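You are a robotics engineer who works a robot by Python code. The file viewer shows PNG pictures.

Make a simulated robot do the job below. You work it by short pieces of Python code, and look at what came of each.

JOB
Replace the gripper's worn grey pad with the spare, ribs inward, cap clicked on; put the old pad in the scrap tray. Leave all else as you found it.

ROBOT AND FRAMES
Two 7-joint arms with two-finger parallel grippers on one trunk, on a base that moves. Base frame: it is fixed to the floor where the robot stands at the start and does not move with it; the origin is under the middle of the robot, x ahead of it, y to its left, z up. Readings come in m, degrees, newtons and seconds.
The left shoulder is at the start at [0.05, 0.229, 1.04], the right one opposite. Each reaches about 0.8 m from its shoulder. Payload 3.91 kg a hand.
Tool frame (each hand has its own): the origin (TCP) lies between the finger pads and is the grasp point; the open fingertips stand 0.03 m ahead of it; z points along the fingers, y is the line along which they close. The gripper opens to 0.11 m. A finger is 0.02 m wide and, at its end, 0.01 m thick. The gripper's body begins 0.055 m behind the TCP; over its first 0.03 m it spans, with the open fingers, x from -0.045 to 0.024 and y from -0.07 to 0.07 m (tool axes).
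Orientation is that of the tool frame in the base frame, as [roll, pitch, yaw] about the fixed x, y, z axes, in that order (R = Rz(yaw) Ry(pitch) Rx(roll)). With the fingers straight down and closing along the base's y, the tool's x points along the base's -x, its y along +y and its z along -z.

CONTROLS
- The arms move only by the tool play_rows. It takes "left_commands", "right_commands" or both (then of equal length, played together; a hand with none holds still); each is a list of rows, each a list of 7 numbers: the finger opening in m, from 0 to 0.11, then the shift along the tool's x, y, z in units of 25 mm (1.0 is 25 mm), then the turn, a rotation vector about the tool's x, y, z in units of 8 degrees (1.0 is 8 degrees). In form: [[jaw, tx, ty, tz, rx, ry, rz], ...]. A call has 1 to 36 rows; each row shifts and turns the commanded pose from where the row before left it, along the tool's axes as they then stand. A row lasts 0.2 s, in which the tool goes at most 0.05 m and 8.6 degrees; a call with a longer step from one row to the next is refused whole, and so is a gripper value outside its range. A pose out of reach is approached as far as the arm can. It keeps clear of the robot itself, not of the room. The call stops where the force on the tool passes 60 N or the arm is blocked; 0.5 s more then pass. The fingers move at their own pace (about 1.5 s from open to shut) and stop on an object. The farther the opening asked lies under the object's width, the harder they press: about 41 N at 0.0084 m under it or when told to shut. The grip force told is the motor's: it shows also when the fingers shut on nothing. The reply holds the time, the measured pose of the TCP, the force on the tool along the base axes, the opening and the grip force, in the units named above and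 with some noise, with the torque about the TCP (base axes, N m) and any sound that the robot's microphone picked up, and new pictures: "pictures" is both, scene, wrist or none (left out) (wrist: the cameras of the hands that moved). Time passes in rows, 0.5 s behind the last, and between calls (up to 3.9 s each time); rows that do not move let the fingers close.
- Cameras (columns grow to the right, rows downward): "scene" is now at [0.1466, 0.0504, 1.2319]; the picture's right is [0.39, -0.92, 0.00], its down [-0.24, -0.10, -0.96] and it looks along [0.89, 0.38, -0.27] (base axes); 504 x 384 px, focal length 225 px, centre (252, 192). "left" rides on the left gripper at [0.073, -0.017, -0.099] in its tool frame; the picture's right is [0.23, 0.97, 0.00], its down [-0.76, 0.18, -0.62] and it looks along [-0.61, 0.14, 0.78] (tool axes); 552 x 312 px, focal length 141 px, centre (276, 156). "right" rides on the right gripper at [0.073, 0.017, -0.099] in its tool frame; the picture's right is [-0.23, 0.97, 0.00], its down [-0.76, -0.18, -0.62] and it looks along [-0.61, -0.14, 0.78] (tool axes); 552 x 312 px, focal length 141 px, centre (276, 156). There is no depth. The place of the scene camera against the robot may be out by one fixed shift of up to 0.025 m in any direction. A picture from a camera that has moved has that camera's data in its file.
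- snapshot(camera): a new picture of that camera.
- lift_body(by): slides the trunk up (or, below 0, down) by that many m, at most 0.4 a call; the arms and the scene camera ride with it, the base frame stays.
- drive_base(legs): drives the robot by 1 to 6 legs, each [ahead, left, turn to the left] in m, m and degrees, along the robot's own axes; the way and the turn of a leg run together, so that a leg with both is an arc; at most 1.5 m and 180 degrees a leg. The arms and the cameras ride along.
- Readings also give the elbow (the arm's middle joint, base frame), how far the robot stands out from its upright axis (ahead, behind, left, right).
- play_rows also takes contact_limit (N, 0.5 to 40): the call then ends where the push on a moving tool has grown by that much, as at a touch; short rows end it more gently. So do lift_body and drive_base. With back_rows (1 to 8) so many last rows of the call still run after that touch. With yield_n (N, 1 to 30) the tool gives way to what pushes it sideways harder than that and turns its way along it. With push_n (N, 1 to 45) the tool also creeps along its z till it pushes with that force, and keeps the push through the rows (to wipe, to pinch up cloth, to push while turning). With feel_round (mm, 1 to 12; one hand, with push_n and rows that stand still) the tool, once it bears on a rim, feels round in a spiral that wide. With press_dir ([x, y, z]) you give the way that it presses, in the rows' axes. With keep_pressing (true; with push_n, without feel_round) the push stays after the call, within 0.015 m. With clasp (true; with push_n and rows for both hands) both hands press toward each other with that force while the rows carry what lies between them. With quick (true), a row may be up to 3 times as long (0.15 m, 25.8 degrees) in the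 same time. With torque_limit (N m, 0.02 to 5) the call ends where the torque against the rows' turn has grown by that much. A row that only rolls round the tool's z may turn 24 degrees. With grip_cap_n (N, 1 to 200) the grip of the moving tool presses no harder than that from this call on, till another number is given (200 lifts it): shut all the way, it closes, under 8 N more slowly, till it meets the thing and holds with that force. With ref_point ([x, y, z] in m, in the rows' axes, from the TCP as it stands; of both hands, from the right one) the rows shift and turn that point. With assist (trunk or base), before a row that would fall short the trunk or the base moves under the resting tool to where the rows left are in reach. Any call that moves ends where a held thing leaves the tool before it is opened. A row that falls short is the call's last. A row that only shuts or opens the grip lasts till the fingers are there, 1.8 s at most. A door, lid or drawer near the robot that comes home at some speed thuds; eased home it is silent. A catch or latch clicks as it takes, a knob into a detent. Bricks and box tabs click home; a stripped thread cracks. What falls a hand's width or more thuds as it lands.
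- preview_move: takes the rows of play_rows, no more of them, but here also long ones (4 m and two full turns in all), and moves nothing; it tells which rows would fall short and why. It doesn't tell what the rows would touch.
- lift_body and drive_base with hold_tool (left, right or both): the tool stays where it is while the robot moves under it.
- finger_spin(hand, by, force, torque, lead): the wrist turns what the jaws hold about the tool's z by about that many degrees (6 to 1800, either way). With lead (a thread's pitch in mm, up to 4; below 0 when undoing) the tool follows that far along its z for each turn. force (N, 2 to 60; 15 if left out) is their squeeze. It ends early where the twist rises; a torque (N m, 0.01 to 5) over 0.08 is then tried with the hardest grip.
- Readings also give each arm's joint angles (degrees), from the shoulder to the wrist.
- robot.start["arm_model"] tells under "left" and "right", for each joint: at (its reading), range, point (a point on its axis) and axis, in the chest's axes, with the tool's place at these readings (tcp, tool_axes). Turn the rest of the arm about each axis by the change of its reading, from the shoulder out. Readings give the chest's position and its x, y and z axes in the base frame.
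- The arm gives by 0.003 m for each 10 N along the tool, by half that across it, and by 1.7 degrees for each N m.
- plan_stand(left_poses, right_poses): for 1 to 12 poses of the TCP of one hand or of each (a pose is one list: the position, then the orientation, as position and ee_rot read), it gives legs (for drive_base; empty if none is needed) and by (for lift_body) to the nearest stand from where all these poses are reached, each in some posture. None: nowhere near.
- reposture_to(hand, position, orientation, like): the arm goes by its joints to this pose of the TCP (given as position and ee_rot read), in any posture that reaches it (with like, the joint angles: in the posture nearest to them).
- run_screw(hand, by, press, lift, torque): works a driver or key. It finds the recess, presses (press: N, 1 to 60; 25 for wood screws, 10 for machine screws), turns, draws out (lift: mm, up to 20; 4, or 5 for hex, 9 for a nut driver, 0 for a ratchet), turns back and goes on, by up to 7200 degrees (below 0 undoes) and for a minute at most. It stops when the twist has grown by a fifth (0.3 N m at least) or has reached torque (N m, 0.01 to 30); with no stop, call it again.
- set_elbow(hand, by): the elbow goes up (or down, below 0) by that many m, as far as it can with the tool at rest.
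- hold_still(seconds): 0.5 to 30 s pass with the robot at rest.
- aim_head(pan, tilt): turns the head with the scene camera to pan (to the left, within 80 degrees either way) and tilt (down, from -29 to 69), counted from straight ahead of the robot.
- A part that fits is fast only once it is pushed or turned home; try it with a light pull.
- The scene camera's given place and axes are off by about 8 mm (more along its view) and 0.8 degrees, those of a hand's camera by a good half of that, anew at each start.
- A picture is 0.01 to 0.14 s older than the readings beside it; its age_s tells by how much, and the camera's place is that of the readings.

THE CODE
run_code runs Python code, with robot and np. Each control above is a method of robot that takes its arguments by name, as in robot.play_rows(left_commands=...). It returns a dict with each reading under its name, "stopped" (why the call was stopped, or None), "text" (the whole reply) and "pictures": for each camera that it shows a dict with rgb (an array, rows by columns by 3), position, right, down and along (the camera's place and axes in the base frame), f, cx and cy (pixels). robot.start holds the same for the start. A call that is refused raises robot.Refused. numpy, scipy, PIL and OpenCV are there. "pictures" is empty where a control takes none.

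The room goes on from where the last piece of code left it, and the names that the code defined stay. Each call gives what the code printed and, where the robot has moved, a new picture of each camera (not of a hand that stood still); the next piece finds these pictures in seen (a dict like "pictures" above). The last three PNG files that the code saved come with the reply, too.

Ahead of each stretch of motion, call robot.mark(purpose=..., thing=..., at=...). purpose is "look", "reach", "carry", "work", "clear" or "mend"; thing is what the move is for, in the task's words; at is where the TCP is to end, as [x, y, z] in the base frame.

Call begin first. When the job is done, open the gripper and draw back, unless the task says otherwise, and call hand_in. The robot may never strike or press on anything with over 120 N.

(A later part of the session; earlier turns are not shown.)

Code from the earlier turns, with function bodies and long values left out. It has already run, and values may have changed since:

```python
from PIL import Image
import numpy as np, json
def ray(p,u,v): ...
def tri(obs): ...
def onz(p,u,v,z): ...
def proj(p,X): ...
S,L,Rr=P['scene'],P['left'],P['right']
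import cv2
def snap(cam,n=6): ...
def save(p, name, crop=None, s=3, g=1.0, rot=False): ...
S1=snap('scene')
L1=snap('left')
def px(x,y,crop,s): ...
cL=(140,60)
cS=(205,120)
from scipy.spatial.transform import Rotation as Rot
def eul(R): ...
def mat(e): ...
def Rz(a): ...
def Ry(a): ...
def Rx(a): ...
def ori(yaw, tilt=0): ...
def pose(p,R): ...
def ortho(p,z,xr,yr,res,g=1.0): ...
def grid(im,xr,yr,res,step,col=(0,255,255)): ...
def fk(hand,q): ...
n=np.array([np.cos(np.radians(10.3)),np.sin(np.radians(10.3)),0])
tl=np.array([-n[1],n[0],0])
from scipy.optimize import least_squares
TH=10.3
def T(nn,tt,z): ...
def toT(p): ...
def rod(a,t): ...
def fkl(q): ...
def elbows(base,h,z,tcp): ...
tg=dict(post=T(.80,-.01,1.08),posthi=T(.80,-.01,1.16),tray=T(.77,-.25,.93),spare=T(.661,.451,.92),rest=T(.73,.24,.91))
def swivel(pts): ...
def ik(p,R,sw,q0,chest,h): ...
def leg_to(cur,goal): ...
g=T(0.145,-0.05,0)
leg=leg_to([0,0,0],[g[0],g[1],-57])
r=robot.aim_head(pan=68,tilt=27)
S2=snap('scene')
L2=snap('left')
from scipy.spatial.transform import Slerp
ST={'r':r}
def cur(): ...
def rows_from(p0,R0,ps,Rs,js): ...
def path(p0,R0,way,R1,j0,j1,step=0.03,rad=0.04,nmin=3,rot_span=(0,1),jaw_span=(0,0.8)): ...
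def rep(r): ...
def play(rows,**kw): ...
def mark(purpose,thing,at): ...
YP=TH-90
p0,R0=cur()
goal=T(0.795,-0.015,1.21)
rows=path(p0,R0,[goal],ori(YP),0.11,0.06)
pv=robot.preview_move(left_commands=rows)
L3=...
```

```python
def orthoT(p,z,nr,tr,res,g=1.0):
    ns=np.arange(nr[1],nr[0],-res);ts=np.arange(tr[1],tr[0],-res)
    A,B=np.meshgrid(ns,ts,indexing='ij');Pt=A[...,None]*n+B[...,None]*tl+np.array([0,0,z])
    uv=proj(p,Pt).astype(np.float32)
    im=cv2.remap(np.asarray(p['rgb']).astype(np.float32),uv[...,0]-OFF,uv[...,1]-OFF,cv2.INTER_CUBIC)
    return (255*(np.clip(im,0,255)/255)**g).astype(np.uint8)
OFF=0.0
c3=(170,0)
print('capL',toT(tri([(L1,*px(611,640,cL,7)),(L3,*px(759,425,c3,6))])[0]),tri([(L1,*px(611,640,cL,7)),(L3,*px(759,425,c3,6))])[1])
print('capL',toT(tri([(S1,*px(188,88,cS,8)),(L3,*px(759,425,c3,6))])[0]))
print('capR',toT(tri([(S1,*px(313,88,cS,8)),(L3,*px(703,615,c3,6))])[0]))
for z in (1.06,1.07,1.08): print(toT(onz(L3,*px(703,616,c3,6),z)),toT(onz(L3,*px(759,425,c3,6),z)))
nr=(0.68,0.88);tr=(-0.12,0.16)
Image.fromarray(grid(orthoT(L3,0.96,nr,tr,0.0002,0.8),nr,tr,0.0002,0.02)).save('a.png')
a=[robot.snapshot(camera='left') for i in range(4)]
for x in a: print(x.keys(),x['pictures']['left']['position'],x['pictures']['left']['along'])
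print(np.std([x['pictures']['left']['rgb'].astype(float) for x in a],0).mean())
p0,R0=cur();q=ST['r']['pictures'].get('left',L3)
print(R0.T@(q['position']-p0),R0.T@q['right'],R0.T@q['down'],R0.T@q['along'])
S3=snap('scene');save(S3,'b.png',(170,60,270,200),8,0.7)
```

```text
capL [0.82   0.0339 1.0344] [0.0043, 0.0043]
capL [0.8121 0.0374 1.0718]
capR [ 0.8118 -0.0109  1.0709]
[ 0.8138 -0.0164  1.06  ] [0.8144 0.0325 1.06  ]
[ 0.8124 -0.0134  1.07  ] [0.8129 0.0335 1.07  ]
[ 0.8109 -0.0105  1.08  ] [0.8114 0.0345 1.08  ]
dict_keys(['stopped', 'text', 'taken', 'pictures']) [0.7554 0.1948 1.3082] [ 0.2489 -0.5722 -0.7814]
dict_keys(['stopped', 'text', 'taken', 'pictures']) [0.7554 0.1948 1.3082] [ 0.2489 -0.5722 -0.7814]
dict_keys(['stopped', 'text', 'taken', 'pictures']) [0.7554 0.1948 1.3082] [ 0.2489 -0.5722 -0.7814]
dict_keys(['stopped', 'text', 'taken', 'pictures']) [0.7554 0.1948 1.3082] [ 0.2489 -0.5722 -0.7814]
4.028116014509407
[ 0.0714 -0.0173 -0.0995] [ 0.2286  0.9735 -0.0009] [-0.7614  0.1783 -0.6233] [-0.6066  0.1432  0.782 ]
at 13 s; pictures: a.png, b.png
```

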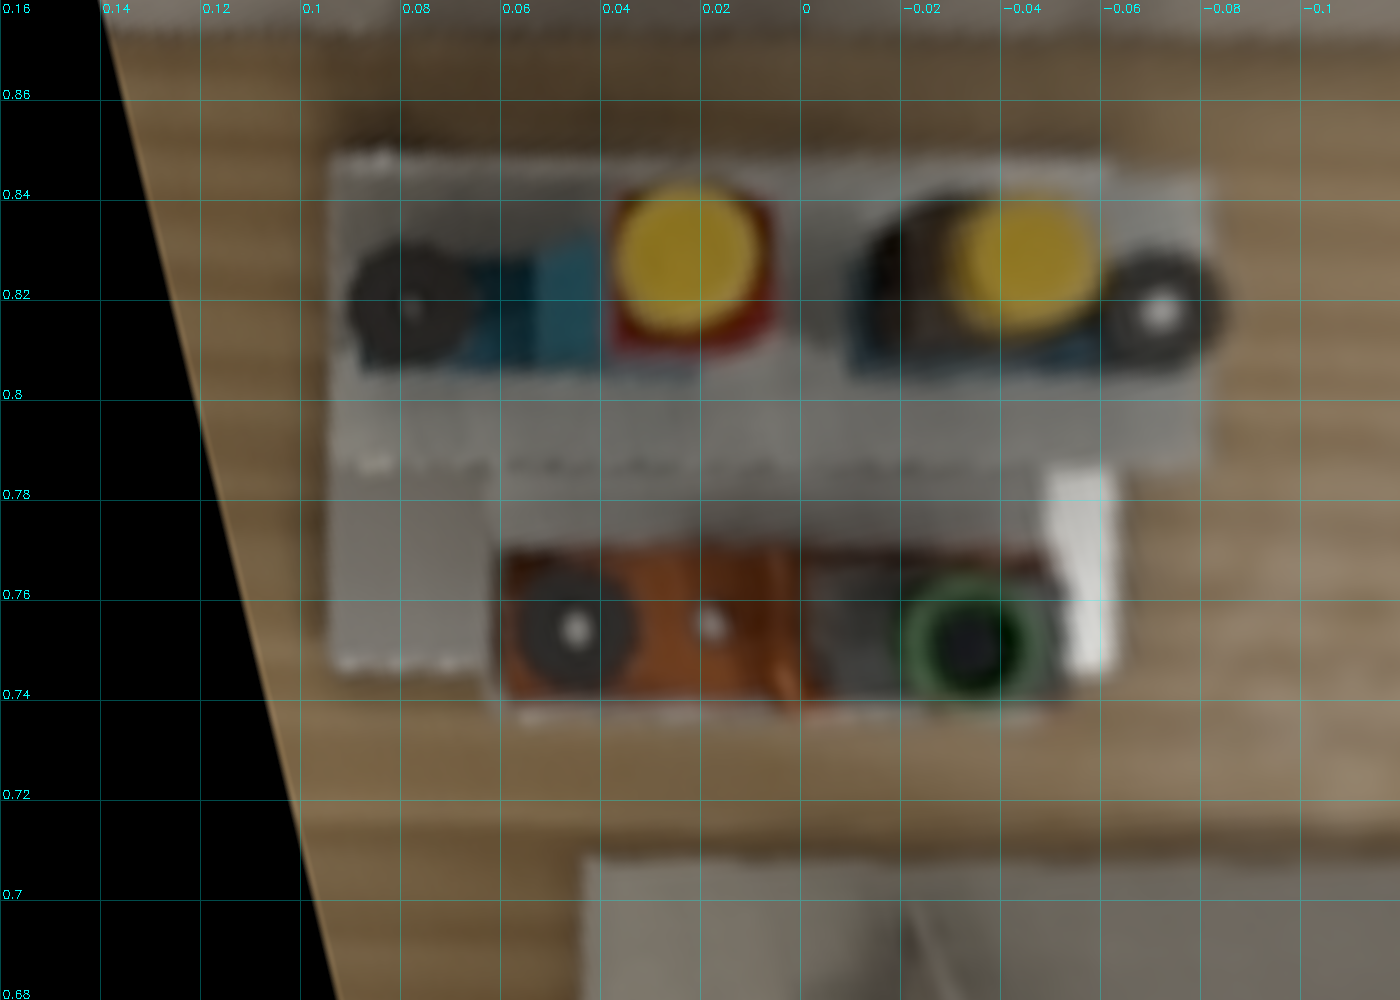

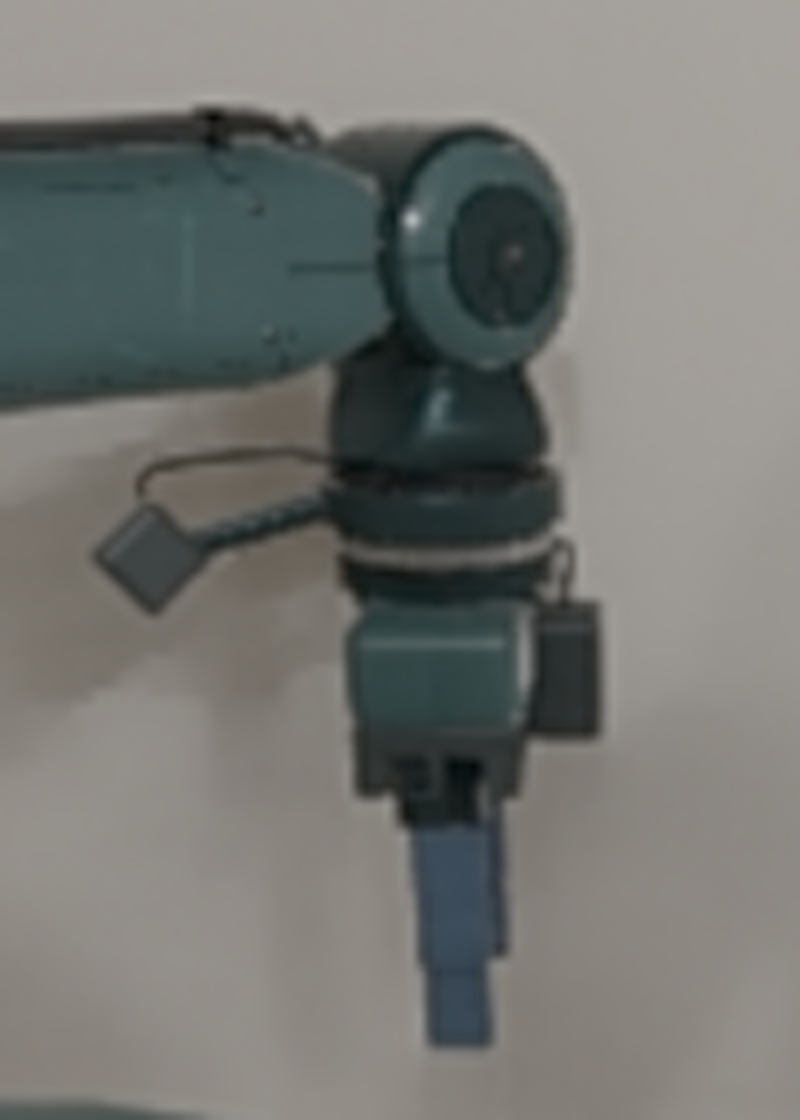

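```python
CAM_T=np.array([0.0726,-0.0173,-0.0993])
_c=np.array([[0.2278,0.9737,0.0],[-0.7615,0.1782,-0.6232],[-0.6068,0.1420,0.7821]]).T
U,_,Vt=np.linalg.svd(_c);CAM_R=U@Vt
def tcp_of(p):
    Rc=np.stack([p['right'],p['down'],p['along']],1);U,_,Vt=np.linalg.svd(Rc);R=U@Vt@CAM_R.T
    return p['position']-R@CAM_T,R
def snap(cam,n=8):
    ps=[robot.snapshot(camera=cam)['pictures'][cam] for i in range(n)]
    q=dict(ps[-1]);q['rgb']=np.mean([p['rgb'].astype(float) for p in ps],0);q['r']=ST['r'];return q
for q in (L,L1,L2,L3):
    a,b=tcp_of(q);print(a,eul(b))
CMD=[goal.copy(),ori(YP)]
def go(way,R1=None,j=None,purpose=None,thing=None,kw={},check=True,**pk):
    p0,R0=CMD
    if R1 is None: R1=R0
    j0=ST.get('j',0.06);j=j0 if j is None else j
    rows=path(p0,R0,way,R1,j0,j,**pk)
    if check:
        pv=robot.preview_move(left_commands=rows)
        if 'every row' not in pv['text']: print('NOT MOVED',pv['text']);return None
    if purpose: mark(purpose,thing,way[-1])
    r=play(rows,**kw);ST['j']=j
    if r['stopped'] is None: CMD[0],CMD[1]=np.array(way[-1]),R1
    else: CMD[0],CMD[1]=cur()
    return r
go([T(0.811,-0.013,1.125)],j=0.05,purpose='reach',thing='cap over the worn grey pad',step=0.02)
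L4=snap('left',12);a,b=tcp_of(L4);print(toT(a),eul(b))
save(L4,'a.png',(210,30,350,170),9,0.7)
```

```text
[0.4697 0.3278 1.1956] [179.9454   0.0269 179.9868]
[0.4686 0.3269 1.4308] [179.938   -0.0283 179.9914]
[ 0.6794 -0.2409  1.4303] [-179.9239    0.0804  122.5674]
[0.7855 0.1264 1.209 ] [-179.851     0.0959  100.5486]
t 15.2 stop None T [ 0.8126 -0.0138  1.1241] p [0.802, 0.1317, 1.1241] rot [-179.9, 0.2, 100.0] F [0.4, -0.2, 0.2] M [-0.02, 0.06, 0.0] w 0.0506 gf 0.1 q [51.1, 119.3, -64.8, 95.9, 107.3, -78.7, -43.6] elbT [0.5948 0.1863 1.3674] chest [0.1507, -0.0239, 1.2749]
   extra {"left joints allow a turn about the tool's z of": [130.0, -250.0]}
[ 0.8124 -0.0132  1.124 ] [-179.9165    0.1861  100.0431]
at 15 s; pictures: scene, left, a.png
```

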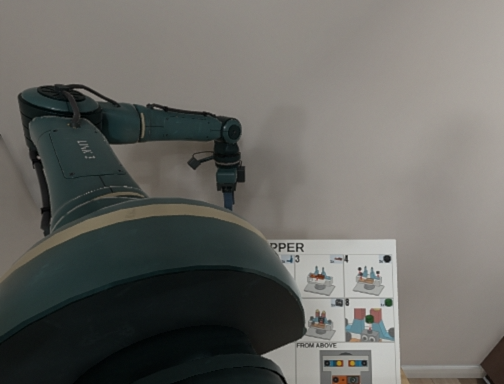

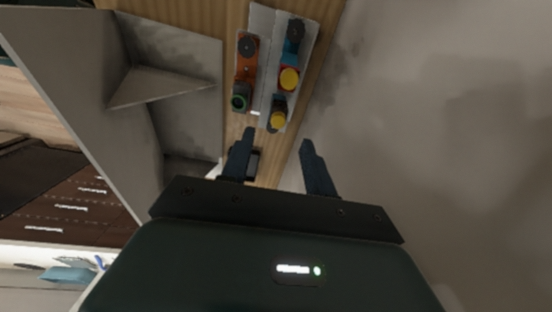

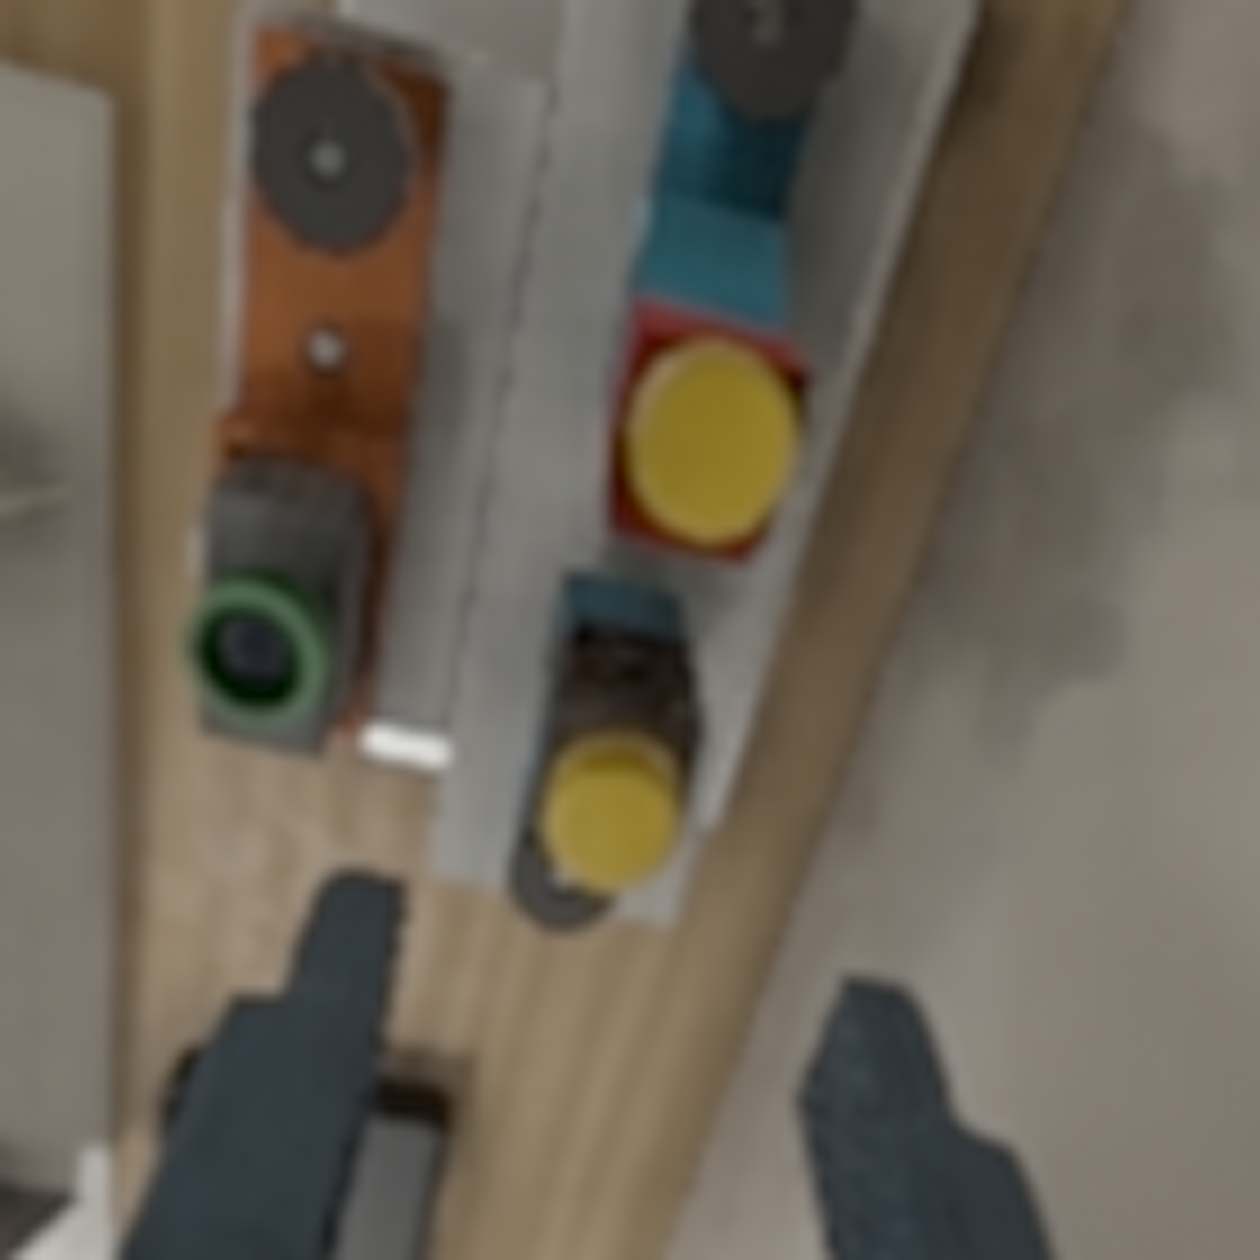

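```python
# rectified view: looks along tool z; columns = +y tool, rows = -x tool
RF=1200.;RB=(-0.35,-0.25)
def rect2uv(x,y,RF=RF,RB=RB):
    x=np.asarray(x,float);y=np.asarray(y,float)
    d=np.stack([-(y/RF+RB[1]),x/RF+RB[0],np.ones_like(x)],-1)@CAM_R
    return np.stack([276+140.8*d[...,0]/d[...,2],156+140.8*d[...,1]/d[...,2]],-1)
def rect(p,W=1100,H=1200,g=0.7,RF=RF,RB=RB):
    X,Y=np.meshgrid(np.arange(W),np.arange(H));uv=rect2uv(X,Y,RF,RB).astype(np.float32)
    im=cv2.remap(np.asarray(p['rgb']).astype(np.float32),uv[...,0],uv[...,1],cv2.INTER_CUBIC)
    return (255*(np.clip(im,0,255)/255)**g).astype(np.uint8)
Image.fromarray(rect(L3)).save('a.png');Image.fromarray(rect(L4)).save('b.png');Image.fromarray(rect(L2,W=1300)).save('c.png')
```

```text
at 15 s; pictures: a.png, b.png, c.png
```

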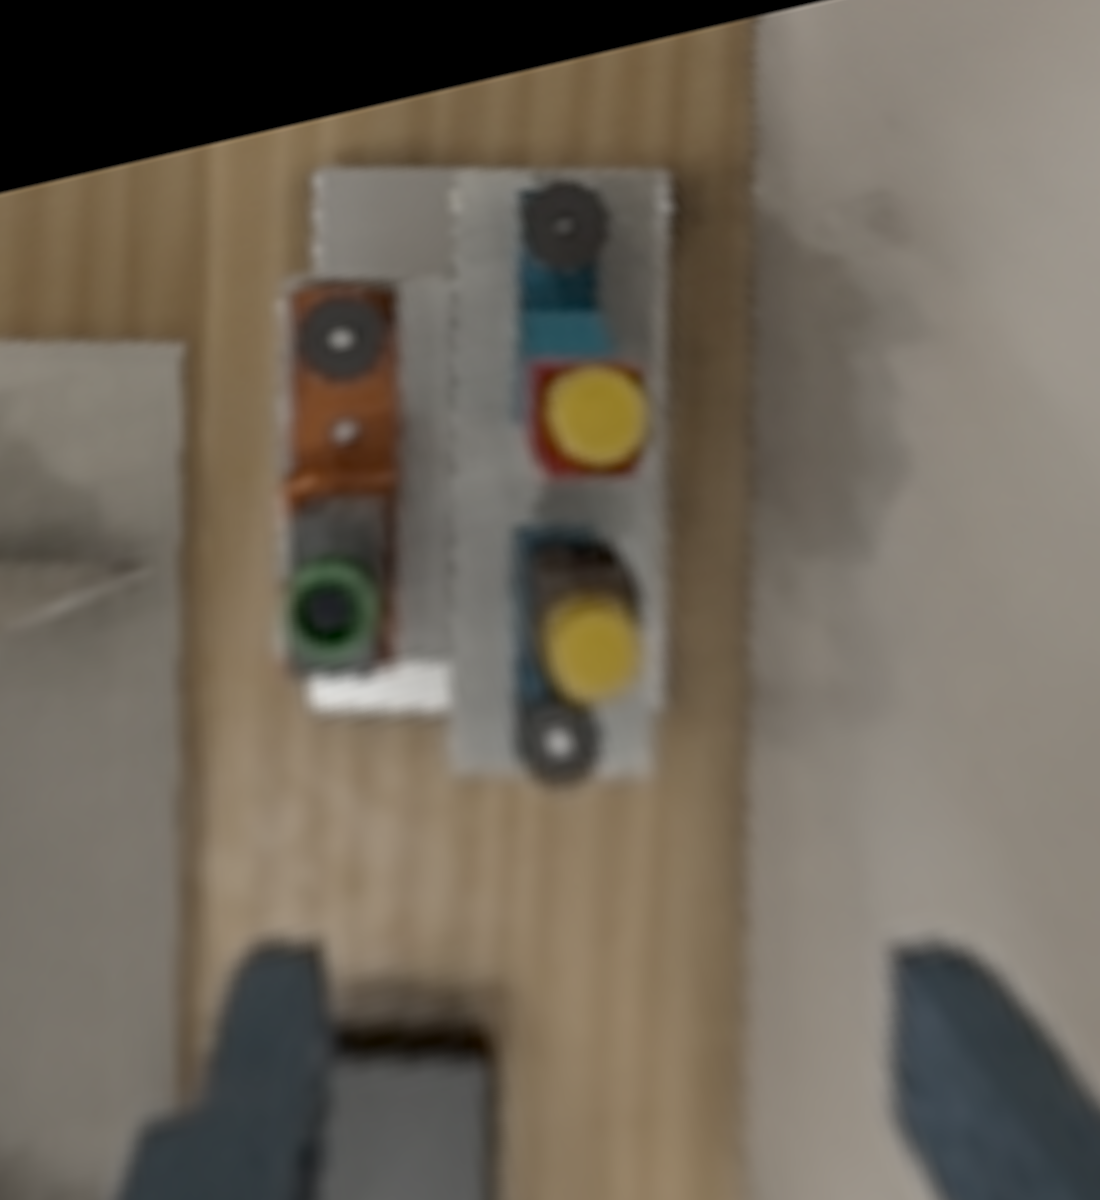

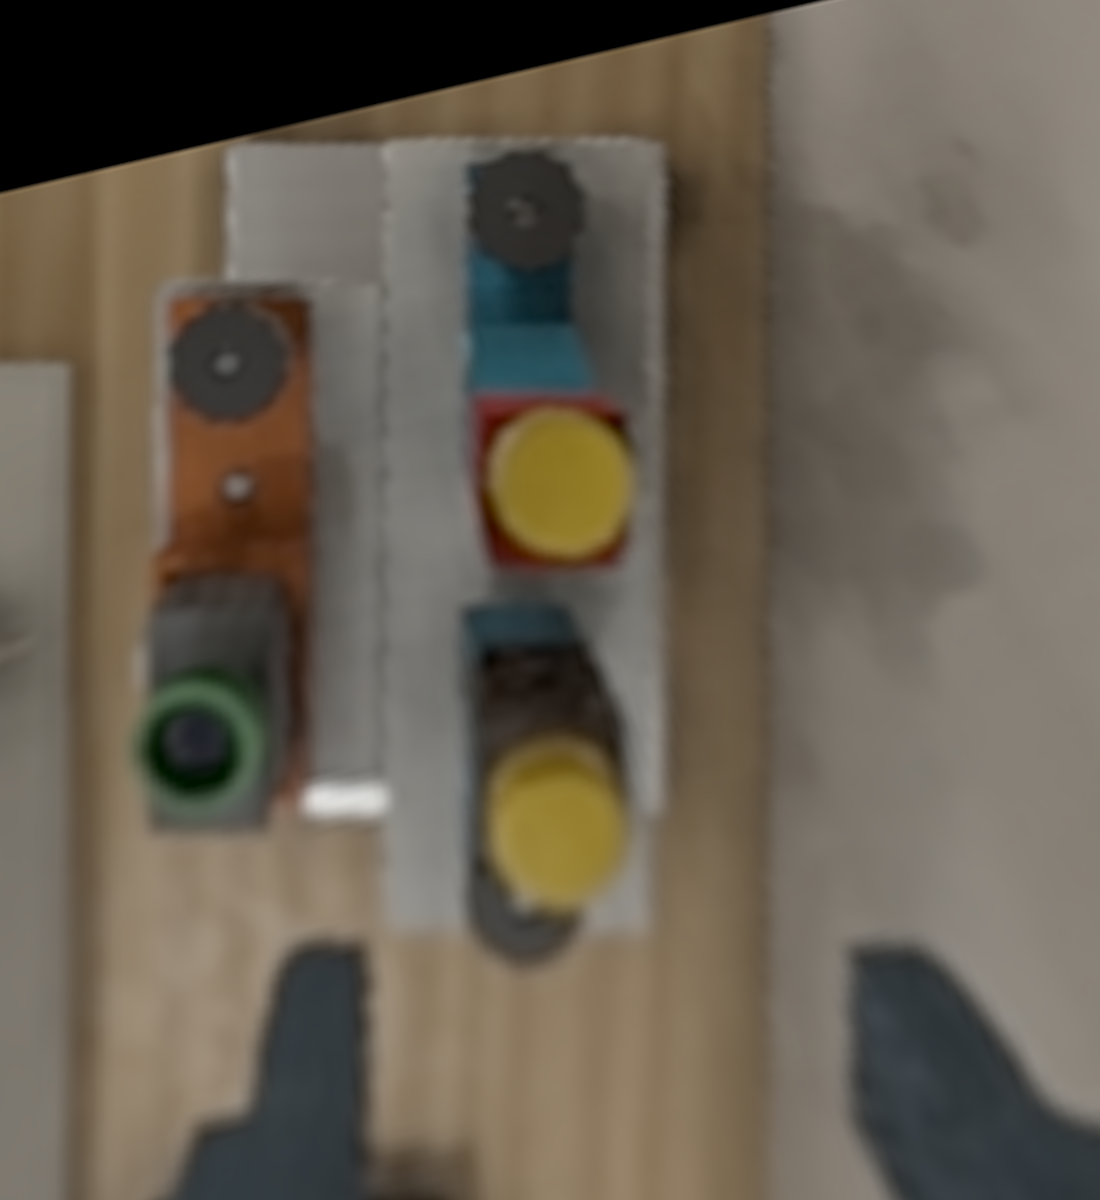

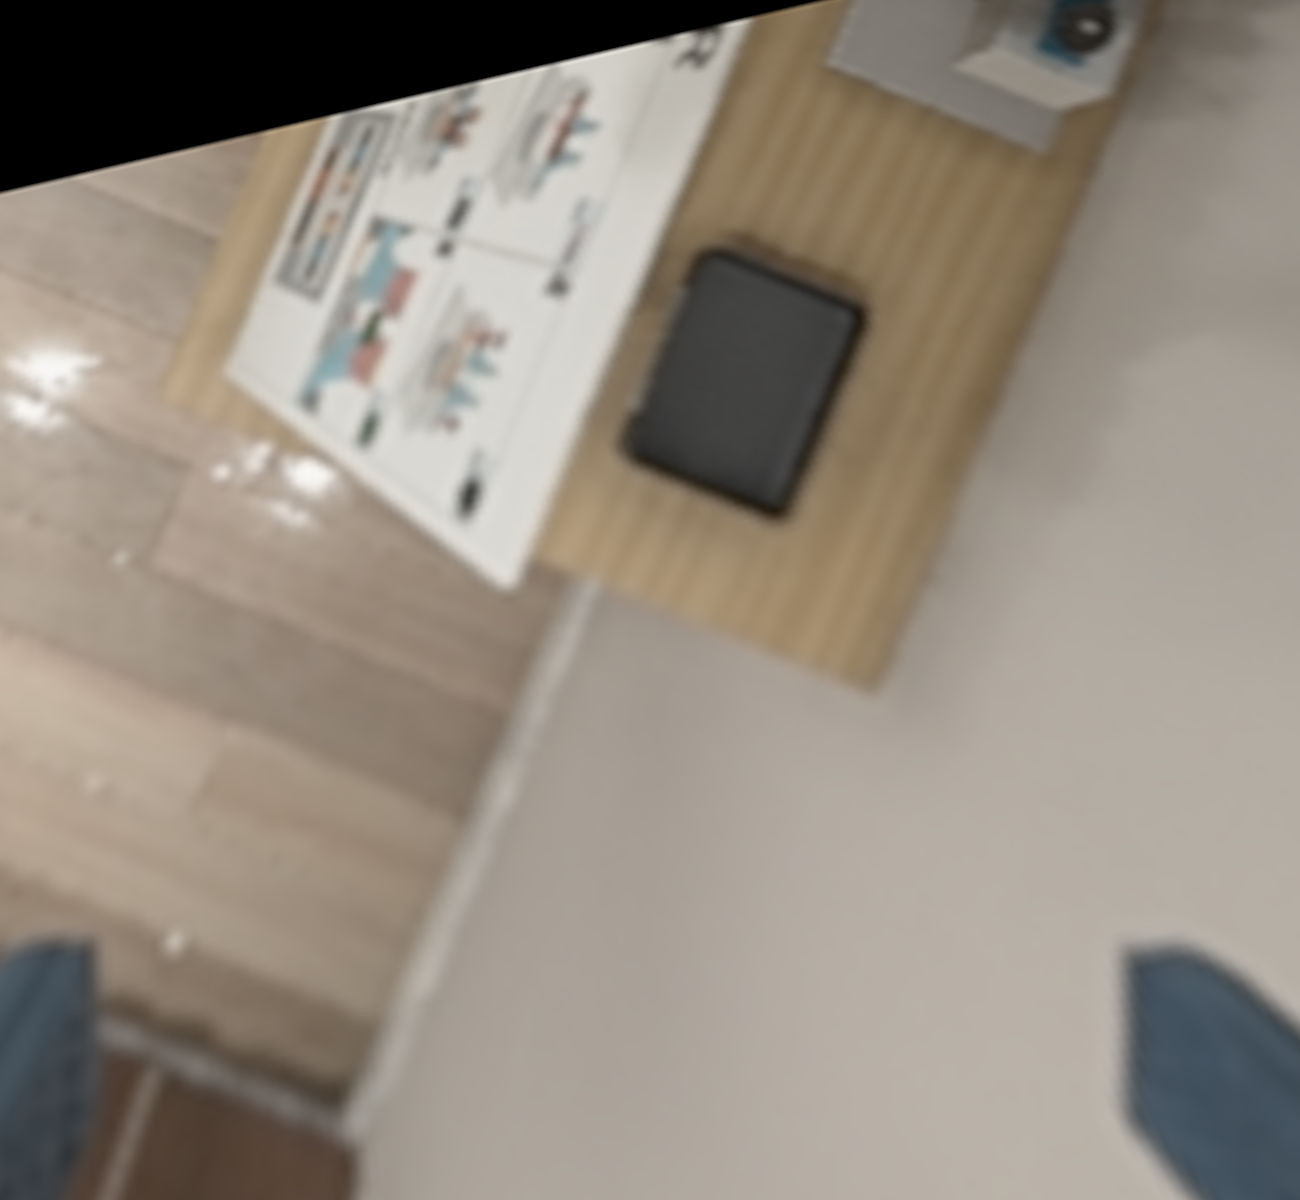

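```python
VIEWS=dict(L=L,L1=L1,L2=L2,L3=L3,L4=L4)
L['r']=robot.start
POSE={}
def setpose(k,extra=None):
    a,b=tcp_of(VIEWS[k]);r=VIEWS[k].get('r',{})
    if extra is not None: a=(a+np.array(extra))/2
    elif 'left_position' in r: a=(a+np.array(r['left_position']))/2
    POSE[k]=(a,b)
setpose('L');setpose('L1',[0.4684,0.328,1.431]);setpose('L2',[0.6798,-0.2415,1.4317]);setpose('L3',[0.7851,0.1275,1.2088]);setpose('L4')
OBS=[]
def ob(name,view,x,y,raw=False,sig=0.35): OBS.append((name,view,np.array([x,y]) if raw else rect2uv(x,y),sig))
for nm,a,b in [('nutO',(341,339),(227,363)),('pin',(345,432),(237,487)),('nutL',(564,226),(523,212)),('capL',(599,415),(564,483)),('capR',(594,656),(559,840)),('green',(329,611),(196,746)),('bodyFR',(452,775),(386,935)),('bodyBR',(651,775),(646,932)),('plFL',(314,169),(227,145)),('bodyBL',(671,170),(667,141)),('foot',(185,343),(71,364)),('ledge',(283,277),(158,284))]:
    ob(nm,'L3',*a);ob(nm,'L4',*b)
ob('nutR','L3',558,741);ob('nutR','L2',1091,26);ob('nutR','L4',524,908,sig=0.6)
ob('plFR','L3',307,712);ob('plFR','L2',828,64)
ob('bodyFR','L2',983,46,sig=0.8);ob('bodyBR','L2',1108,98,sig=0.8)
ob('tabBR','L2',877,695);ob('tabBR','L3',*px(654,1058,c3,6),raw=True);ob('tabBR','L1',*px(140,562,cL,7),raw=True,sig=0.6)
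ob('foot','L1',*px(667,331,cL,7),raw=True);ob('plFL','L1',*px(770,408,cL,7),raw=True,sig=0.6);ob('capL','L1',*px(611,642,cL,7),raw=True,sig=0.6);ob('nutO','L1',*px(651,499,cL,7),raw=True)
ob('plFL','L',*px(838,367,(0,40),3.5),raw=True,sig=0.6);ob('nutO','L',*px(748,445,(0,40),3.5),raw=True,sig=0.6)
for nm,a,b in [('matFR',(901,170),(862,102)),('matBR',(904,417),(862,497)),('matFL',(1383,202),(1528,150))]:
    ob(nm,'L',*px(*a,(0,40),3.5),raw=True,sig=0.6);ob(nm,'L1',*px(*b,cL,7),raw=True,sig=0.6)
FING=[(0.1098,-1,1,93,942),(0.1098,1,1,1122,946),(0.1098,1,-1,1125,1116),(0.0598,-1,1,321,944),(0.0598,1,1,891,945),(0.0598,1,-1,895,1118),(0.0504,-1,1,362,944),(0.0504,1,1,851,946),(0.0504,1,-1,854,1118)]
def camproj(c,Xt):
    d=(np.asarray(Xt)-CAM_T-c[:3])@(Rot.from_rotvec(c[3:6]).as_matrix()@CAM_R)
    return np.stack([275.5+140.8*d[...,0]/d[...,2],155.5+140.8*d[...,1]/d[...,2]],-1)
EXTRA=[]
def bundle():
    global CAL,PTS,POSE2
    names=sorted({o[0] for o in OBS});vs=list(POSE)
    X0=[tri([(VIEWS[o[1]],*o[2]) for o in OBS if o[0]==nm])[0] for nm in names]
    def un(x):
        c=x[:8];dv=x[8:8+6*len(vs)].reshape(-1,6);X=x[8+6*len(vs):].reshape(-1,3)
        po={v:(POSE[v][0]+dv[i,:3],Rot.from_rotvec(dv[i,3:]).as_matrix()@POSE[v][1]) for i,v in enumerate(vs)}
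        return c,dv,dict(zip(names,X)),po
    def f(x):
        c,dv,X,po=un(x);e=[]
        for nm,v,uv,s in OBS: e+=list((camproj(c,po[v][1].T@(X[nm]-po[v][0]))-uv)/s)
        for w,sy,sx,a,b in FING: e+=list((camproj(c,[sx*(0.009+c[6]),sy*(w/2+c[7]),0.03])-rect2uv(a,b))/0.4)
        e+=list((c[:3]@CAM_R)/[0.003,0.003,0.005])+list(c[3:6]/np.radians(0.5))+[c[6]/0.002,c[7]/0.001]
        e+=list((dv[:,:3]/0.0005).ravel())+list((dv[:,3:]/np.radians(0.07)).ravel())
        e+=[(X['capL'][2]-X['capR'][2])/0.0003,(X['nutL'][2]-X['nutR'][2])/0.0005]
        for g in EXTRA: e+=list(g(X))
        return np.array(e)
    s=least_squares(f,np.r_[np.zeros(8+6*len(vs)),np.ravel(X0)],loss='soft_l1',x_scale=0.001)
    CAL,dv,PTS,POSE2=un(s.x);sd=np.sqrt(np.diag(np.linalg.inv(s.jac.T@s.jac)))
    print('cal',CAL[:3]*1000,np.degrees(CAL[3:6]),CAL[6:]*1000,'sd',sd[:3]*1000,np.degrees(sd[3:6]),'rms',np.sqrt(np.mean(s.fun**2)))
    for i,nm in enumerate(names): print(nm,toT(PTS[nm]),(sd[8+6*len(vs)+3*i:][:3]*1000).round(1))
    print([(o[0],o[1],s.fun[2*i:2*i+2].round(1)) for i,o in enumerate(OBS) if abs(s.fun[2*i:2*i+2]).max()>1.8])
    print('fing',s.fun[2*len(OBS):2*len(OBS)+2*len(FING)].round(1))
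bundle()
```

```text
cal [ 7.0261 -2.809  -1.2914] [ 0.3929  0.0622 -0.0345] [0.2854 1.2985] sd [1.0483 0.5967 1.3032] [0.153  0.1666 0.127 ] rms 0.37454054816662885
bodyBL [0.8551 0.1064 0.9147] [ 6.3  5.5 35.1]
bodyBR [ 0.843  -0.0786  0.9515] [1.1 1.7 3.1]
bodyFR [ 0.7834 -0.0789  0.9519] [0.9 2.  3.8]
capL [0.8136 0.0382 1.043 ] [0.9 1.  4.3]
capR [ 0.8129 -0.0158  1.043 ] [1.  1.7 4.3]
foot [0.6839 0.0463 0.8583] [1.1 1.  4. ]
green [ 0.7507 -0.0156  1.006 ] [0.9 2.4 6.4]
ledge [0.7322 0.0697 0.9537] [1.8 0.9 8.6]
matBR [0.801  0.179  0.8644] [12.2  2.3 16.5]
matFL [0.5425 0.582  0.8695] [ 2.2  9.3 12.3]
matFR [0.5385 0.183  0.8687] [ 7.9  2.9 34.2]
nutL [0.813  0.084  0.9759] [0.8 0.9 2.6]
nutO [0.7509 0.0525 0.9723] [0.7 0.9 2.8]
nutR [ 0.8128 -0.0599  0.9759] [0.9 1.4 2.5]
pin [0.7517 0.0252 0.9644] [1.2 1.8 9.7]
plFL [0.7333 0.1118 0.8669] [1.  1.2 3.6]
plFR [ 0.7323 -0.0891  0.8692] [1.2 1.7 3.1]
tabBR [ 0.8971 -0.4032  0.8552] [2.2 2.6 3.7]
[('bodyFR', 'L2', array([0.9, 1.8]))]
fing [-0.2  0.1  0.5  0.3 -0.3  0.2 -0.  -0.1  0.6  0.3 -0.2 -0.4  0.5  0.  -0.1 -0.1 -0.7 -0.5]
at 15 s; pictures: none, as the robot has not moved
```

```python
EXTRA.append(lambda X:[((X['capL']+X['capR']-X['nutL']-X['nutR'])@tl)/0.0007,((X['plFL']+X['plFR']-X['nutL']-X['nutR'])@tl)/0.001,(X['plFL'][2]-X['plFR'][2])/0.001,(X['capL']-X['nutL'])@n/0.0005,(X['capR']-X['nutR'])@n/0.0005])
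bundle()
c=toT(PTS['capR'])
go([T(c[0]-0.0005,c[1],c[2]+0.023)],j=0.04,step=0.015)
L5=snap('left',12);VIEWS['L5']=L5;setpose('L5');print(toT(POSE['L5'][0]))
Image.fromarray(rect(L5,H=1300)).save('a.png')
```

```text
cal [ 6.9082 -2.6407 -1.0485] [0.4263 0.0544 0.0038] [0.273  1.2206] sd [0.9792 0.5591 1.2873] [0.1329 0.1338 0.1253] rms 0.3844046596389182
bodyBL [0.8554 0.1063 0.913 ] [ 6.3  5.5 35.2]
bodyBR [ 0.8429 -0.079   0.9508] [1.1 1.5 3. ]
bodyFR [ 0.7833 -0.0792  0.9514] [0.9 1.9 3.8]
capL [0.8133 0.0383 1.045 ] [0.7 0.9 2.3]
capR [ 0.8126 -0.0151  1.045 ] [0.7 1.1 2.3]
foot [0.684  0.0462 0.8586] [1.1 0.9 3.5]
green [ 0.7508 -0.0156  1.0063] [0.9 2.3 6.3]
ledge [0.7323 0.0696 0.9539] [1.8 0.9 8.6]
matBR [0.8013 0.1786 0.8641] [12.1  2.2 16.5]
matFL [0.5429 0.5817 0.8693] [ 2.1  9.3 12.3]
matFR [0.5388 0.1828 0.8679] [ 7.8  2.9 34.2]
nutL [0.8131 0.0838 0.9753] [0.7 0.9 2.4]
nutO [0.7509 0.0524 0.9723] [0.7 0.8 2.5]
nutR [ 0.8127 -0.0605  0.9753] [0.8 1.2 2.3]
pin [0.7517 0.0251 0.9648] [1.2 1.8 9.6]
plFL [0.7334 0.1117 0.8675] [1.  0.9 2.3]
plFR [ 0.7322 -0.0891  0.8676] [1.2 1.4 2.3]
tabBR [ 0.8968 -0.4038  0.8547] [2.1 2.3 3.7]
[]
fing [-0.3  0.1  0.6  0.2 -0.2  0.2 -0.  -0.1  0.6  0.3 -0.2 -0.4  0.5  0.1 -0.1 -0.1 -0.8 -0.5]
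t 16.8 stop None T [ 0.8128 -0.0162  1.066 ] p [0.8026, 0.1294, 1.066] rot [-179.9, 0.1, 100.1] F [-1.2, -0.1, 0.4] M [0.01, 0.0, 0.01] w 0.0406 gf 0.1 q [50.4, 116.1, -72.8, 95.9, 105.4, -69.7, -42.8] elbT [0.6079 0.1793 1.3551] chest [0.1508, -0.024, 1.2749]
   extra {"left joints allow a turn about the tool's z of": [130.0, -250.0]}
[ 0.813  -0.0159  1.066 ]
at 17 s; pictures: scene, left, a.png
```

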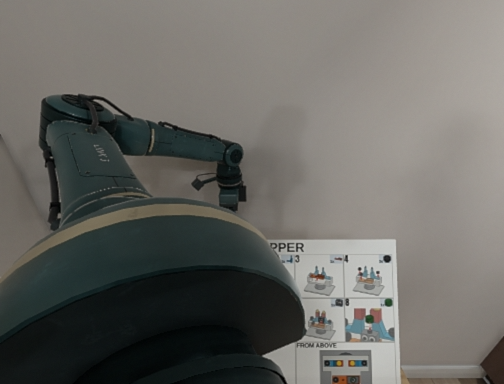

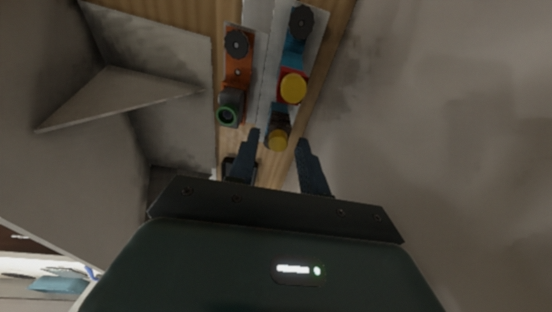

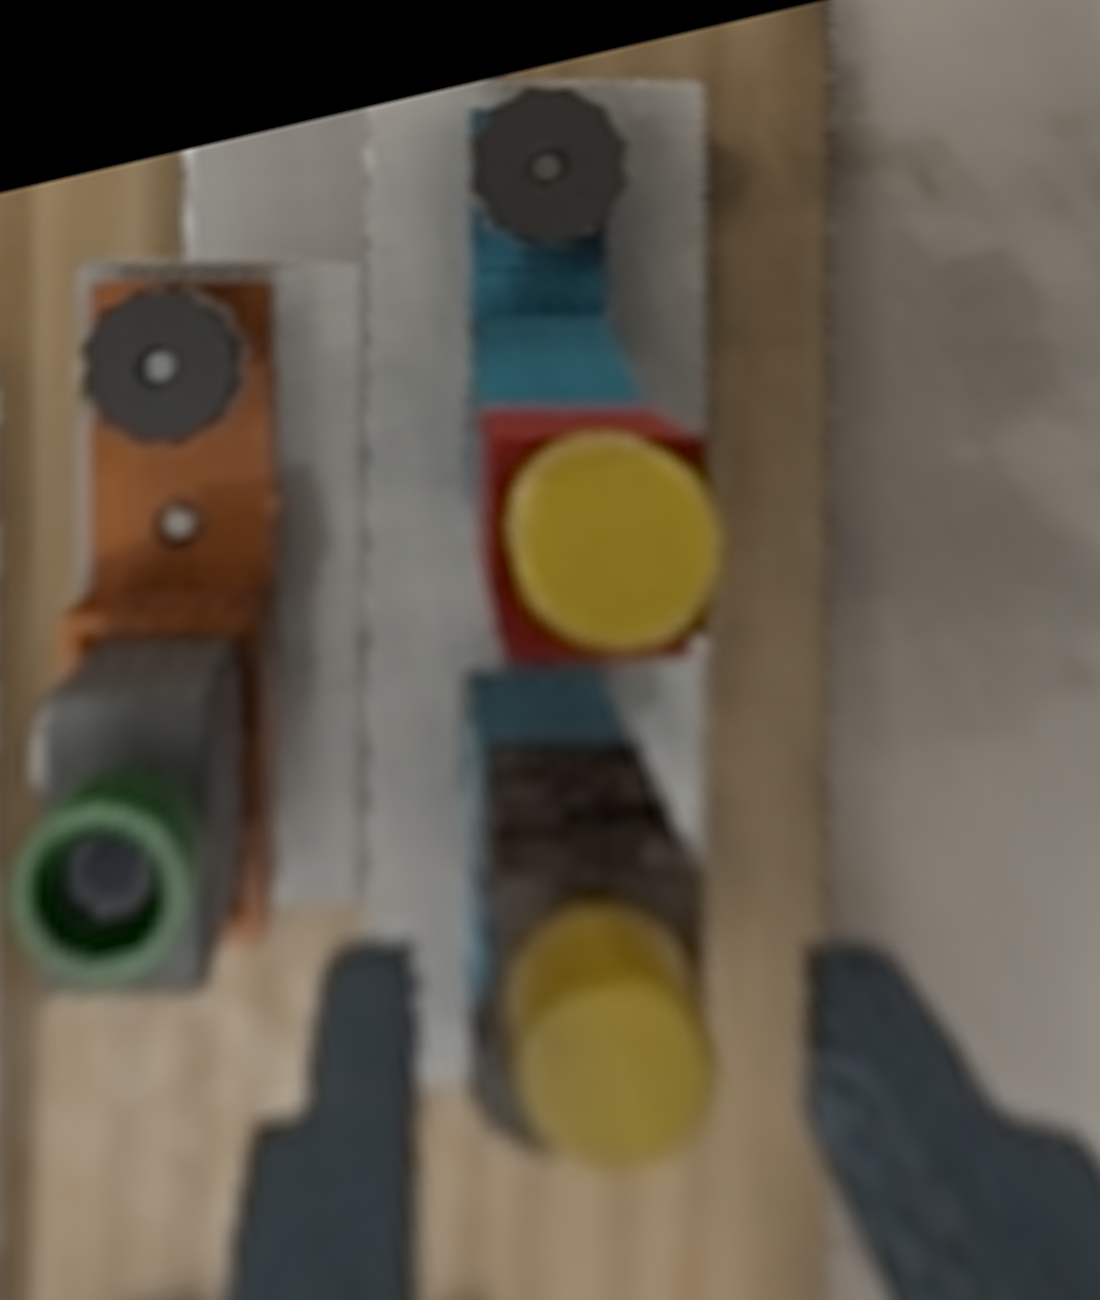

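```python
for nm,a in [('nutO',(159,367)),('pin',(178,523)),('nutL',(548,166)),('capL',(618,545)),('capR',(616,1072)),('green',(101,892)),('ledge',(80,264))]: ob(nm,'L5',*a)
bundle()
def rray(view,x,y):
    uv=rect2uv(x,y);d=np.array([(uv[0]-275.5)/140.8,(uv[1]-155.5)/140.8,1]);d=Rot.from_rotvec(CAL[3:6]).as_matrix()@CAM_R@d;o=CAM_T+CAL[:3]
    if view is None: return o,d
    p,R=POSE2.get(view,POSE[view]);return p+R@o,R@d
def ronz(view,x,y,z):
    o,d=rray(view,x,y);return o+d*(z-o[2])/d[2]
zc=PTS['capR'][2]
print('capL dia',np.linalg.norm(ronz('L5',515,545,zc)-ronz('L5',721,545,zc)),'capR',np.linalg.norm(ronz('L5',518,1072,zc)-ronz('L5',715,1072,zc)))
for dz in (0.008,0.01,0.012,0.014): print(dz,toT(ronz('L5',600,903,zc-dz)),toT(ronz('L5',616,977,zc)),toT(ronz('L5',616,1168,zc)))
print(toT(POSE2['L5'][0]),toT(CMD[0]))
```

```text
cal [ 6.7026 -2.606  -0.9546] [ 0.4433  0.0941 -0.0168] [0.2449 1.175 ] sd [0.9386 0.543  1.2779] [0.1248 0.1237 0.1228] rms 0.3882479309549644
bodyBL [0.8552 0.1066 0.9127] [ 6.2  5.5 35. ]
bodyBR [ 0.8427 -0.0787  0.9508] [1.  1.5 3. ]
bodyFR [ 0.7831 -0.0789  0.9514] [0.8 1.9 3.8]
capL [0.813  0.0384 1.0454] [0.6 0.8 1.9]
capR [ 0.8125 -0.0147  1.0454] [0.6 1.  1.9]
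foot [0.6837 0.0464 0.8587] [1.  0.9 3.5]
green [ 0.7509 -0.0145  1.0093] [0.7 1.6 3.4]
ledge [0.7318 0.0697 0.9528] [1.3 0.8 5. ]
matBR [0.8009 0.1786 0.8641] [12.1  2.2 16.5]
matFL [0.5426 0.5816 0.8691] [ 2.1  9.3 12.3]
matFR [0.5384 0.1828 0.8689] [ 7.8  2.9 34.3]
nutL [0.813  0.0841 0.9756] [0.7 0.8 2.3]
nutO [0.7506 0.0525 0.9727] [0.7 0.8 2.3]
nutR [ 0.8125 -0.0603  0.9755] [0.7 1.1 2.3]
pin [0.7512 0.025  0.9623] [1.  1.4 6.1]
plFL [0.7331 0.1119 0.8675] [0.9 0.9 2.3]
plFR [ 0.732  -0.0888  0.8676] [1.2 1.3 2.3]
tabBR [ 0.8968 -0.4035  0.8543] [2.1 2.3 3.7]
[]
fing [-0.3  0.1  0.6  0.3 -0.2  0.2  0.  -0.1  0.6  0.3 -0.2 -0.4  0.6  0.  -0.1 -0.1 -0.8 -0.6]
capL dia 0.020695145511415308 capR 0.01980449195598406
0.008 [ 0.8122 -0.0017  1.0374] [ 0.8127 -0.0051  1.0454] [ 0.8126 -0.0244  1.0454]
0.01 [ 0.8125 -0.0027  1.0354] [ 0.8127 -0.0051  1.0454] [ 0.8126 -0.0244  1.0454]
0.012 [ 0.8128 -0.0038  1.0334] [ 0.8127 -0.0051  1.0454] [ 0.8126 -0.0244  1.0454]
0.014 [ 0.8131 -0.0048  1.0314] [ 0.8127 -0.0051  1.0454] [ 0.8126 -0.0244  1.0454]
[ 0.8132 -0.0162  1.0658] [ 0.8121 -0.0151  1.068 ]
at 17 s; pictures: none, as the robot has not moved
```

```python
def relrows(dT,N,j,R=None):
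    R=CMD[1] if R is None else R
    d=R.T@(dT[0]*n+dT[1]*tl+np.array([0,0,dT[2]]))/0.025/N
    return [[float(j),float(d[0]),float(d[1]),float(d[2]),0,0,0] for i in range(N)]
def still(j,N=1): return [[float(j),0,0,0,0,0,0] for i in range(N)]
mark('reach','cap over the worn grey pad',T(0.8125,-0.0148,1.0648))
r=play(relrows((-0.0006,0.0013,-0.001),2,0.03)+still(0.0,3),grip_cap_n=35)
L6=snap('left',12);VIEWS['L6']=L6;setpose('L6');print(toT(POSE['L6'][0]))
CAPGRIP=POSE['L6']
if 0.015<r['left_width']<0.022:
    mark('work','pull the cap off',T(0.8125,-0.0148,1.078))
    r=play(relrows((0,0,0.013),7,0.0)+still(0,2),contact_limit=30)
    L7=snap('left',12);VIEWS['L7']=L7;setpose('L7');print(toT(POSE['L7'][0]))
    Image.fromarray(np.hstack([rect(L6,H=1300)[300:,300:900],rect(L7,H=1300)[300:,300:900]])).save('a.png')
```

```text
t 18.6 stop None T [ 0.8128 -0.0151  1.066 ] p [0.8024, 0.1305, 1.066] rot [-179.8, 0.2, 100.0] F [0.0, 0.0, 0.7] M [0.01, -0.01, 0.03] w 0.0187 gf 32.1 q [50.4, 116.3, -72.9, 96.1, 105.5, -69.6, -42.9] elbT [0.604  0.1826 1.3557] chest [0.1507, -0.024, 1.2749]
   extra {'left_mean force': [0.67, -0.22, 0.2], 'right_mean force': [0.27, 0.11, -0.13], "left joints allow a turn about the tool's z of": [130.0, -250.0]}
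[ 0.8125 -0.0149  1.0659]
t 20.6 stop None T [ 0.812  -0.0157  1.0803] p [0.8017, 0.1297, 1.0803] rot [-179.9, 0.2, 100.0] F [0.4, -0.2, 0.0] M [-0.03, -0.03, 0.01] w 0.0187 gf 32.0 q [50.6, 117.2, -71.2, 96.3, 105.9, -71.5, -43.0] elbT [0.6073 0.1845 1.3563] chest [0.1507, -0.024, 1.2749]
   extra {'left_mean force': [-0.03, -0.04, -0.19], 'right_mean force': [-0.14, 0.03, -0.02], "left joints allow a turn about the tool's z of": [130.0, -250.0], 'heard': 'pop'}
[ 0.8125 -0.0151  1.0796]
at 21 s; pictures: scene, left, a.png
```

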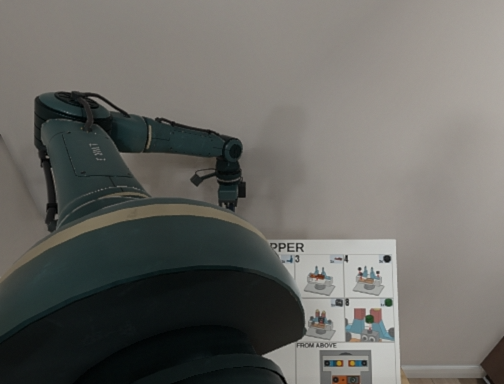

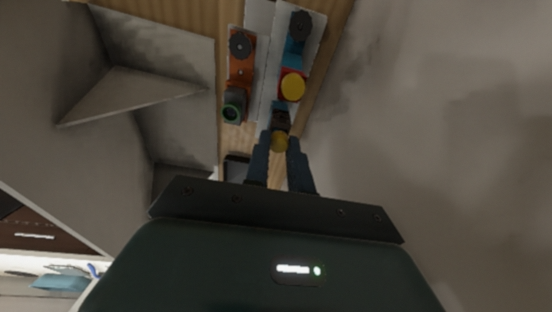

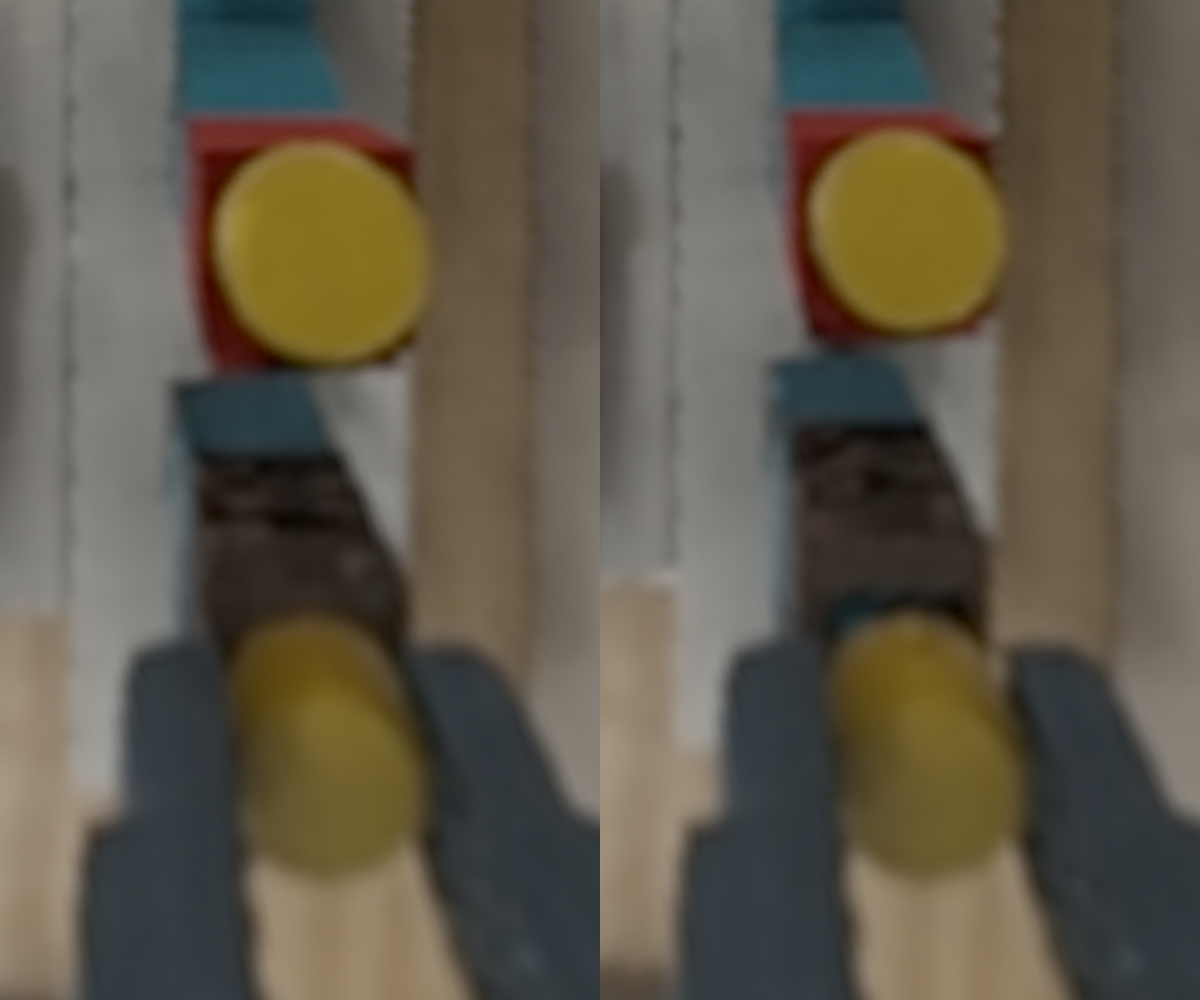

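```python
def look(k,nn=12):
    q=snap('left',nn);VIEWS[k]=q;setpose(k);CMD[0]=POSE[k][0].copy();CMD[1]=POSE[k][1].copy()
    print(k,toT(POSE[k][0]),eul(POSE[k][1]).round(2));return q
CMD[0]=POSE['L7'][0].copy();CMD[1]=POSE['L7'][1].copy();ST['j']=0.0
REST=(0.75,0.24)
r=go([T(0.8125,-0.015,1.125),T(0.77,0.20,1.10),T(*REST,1.0),T(*REST,0.925)],R1=ori(YP),purpose='carry',thing='cap, to rest on the mat',step=0.035,rad=0.035)
L8=look('L8');Image.fromarray(rect(L8,H=1300)).save('a.png')
```

```text
t 24.1 stop None T [0.7494 0.2406 0.924 ] p [0.6943, 0.3707, 0.924] rot [180.0, -0.3, 100.5] F [0.0, 0.5, -0.3] M [0.01, 0.01, 0.01] w 0.0187 gf 31.8 q [80.5, 134.8, -122.9, 85.0, 102.4, -51.6, -78.2] elbT [0.5142 0.2679 1.2996] chest [0.1507, -0.024, 1.2749]
   extra {"left joints allow a turn about the tool's z of": [90.0, -280.0]}
L8 [0.7497 0.2405 0.924 ] [180.    -0.27 100.51]
at 24 s; pictures: scene, left, a.png
```

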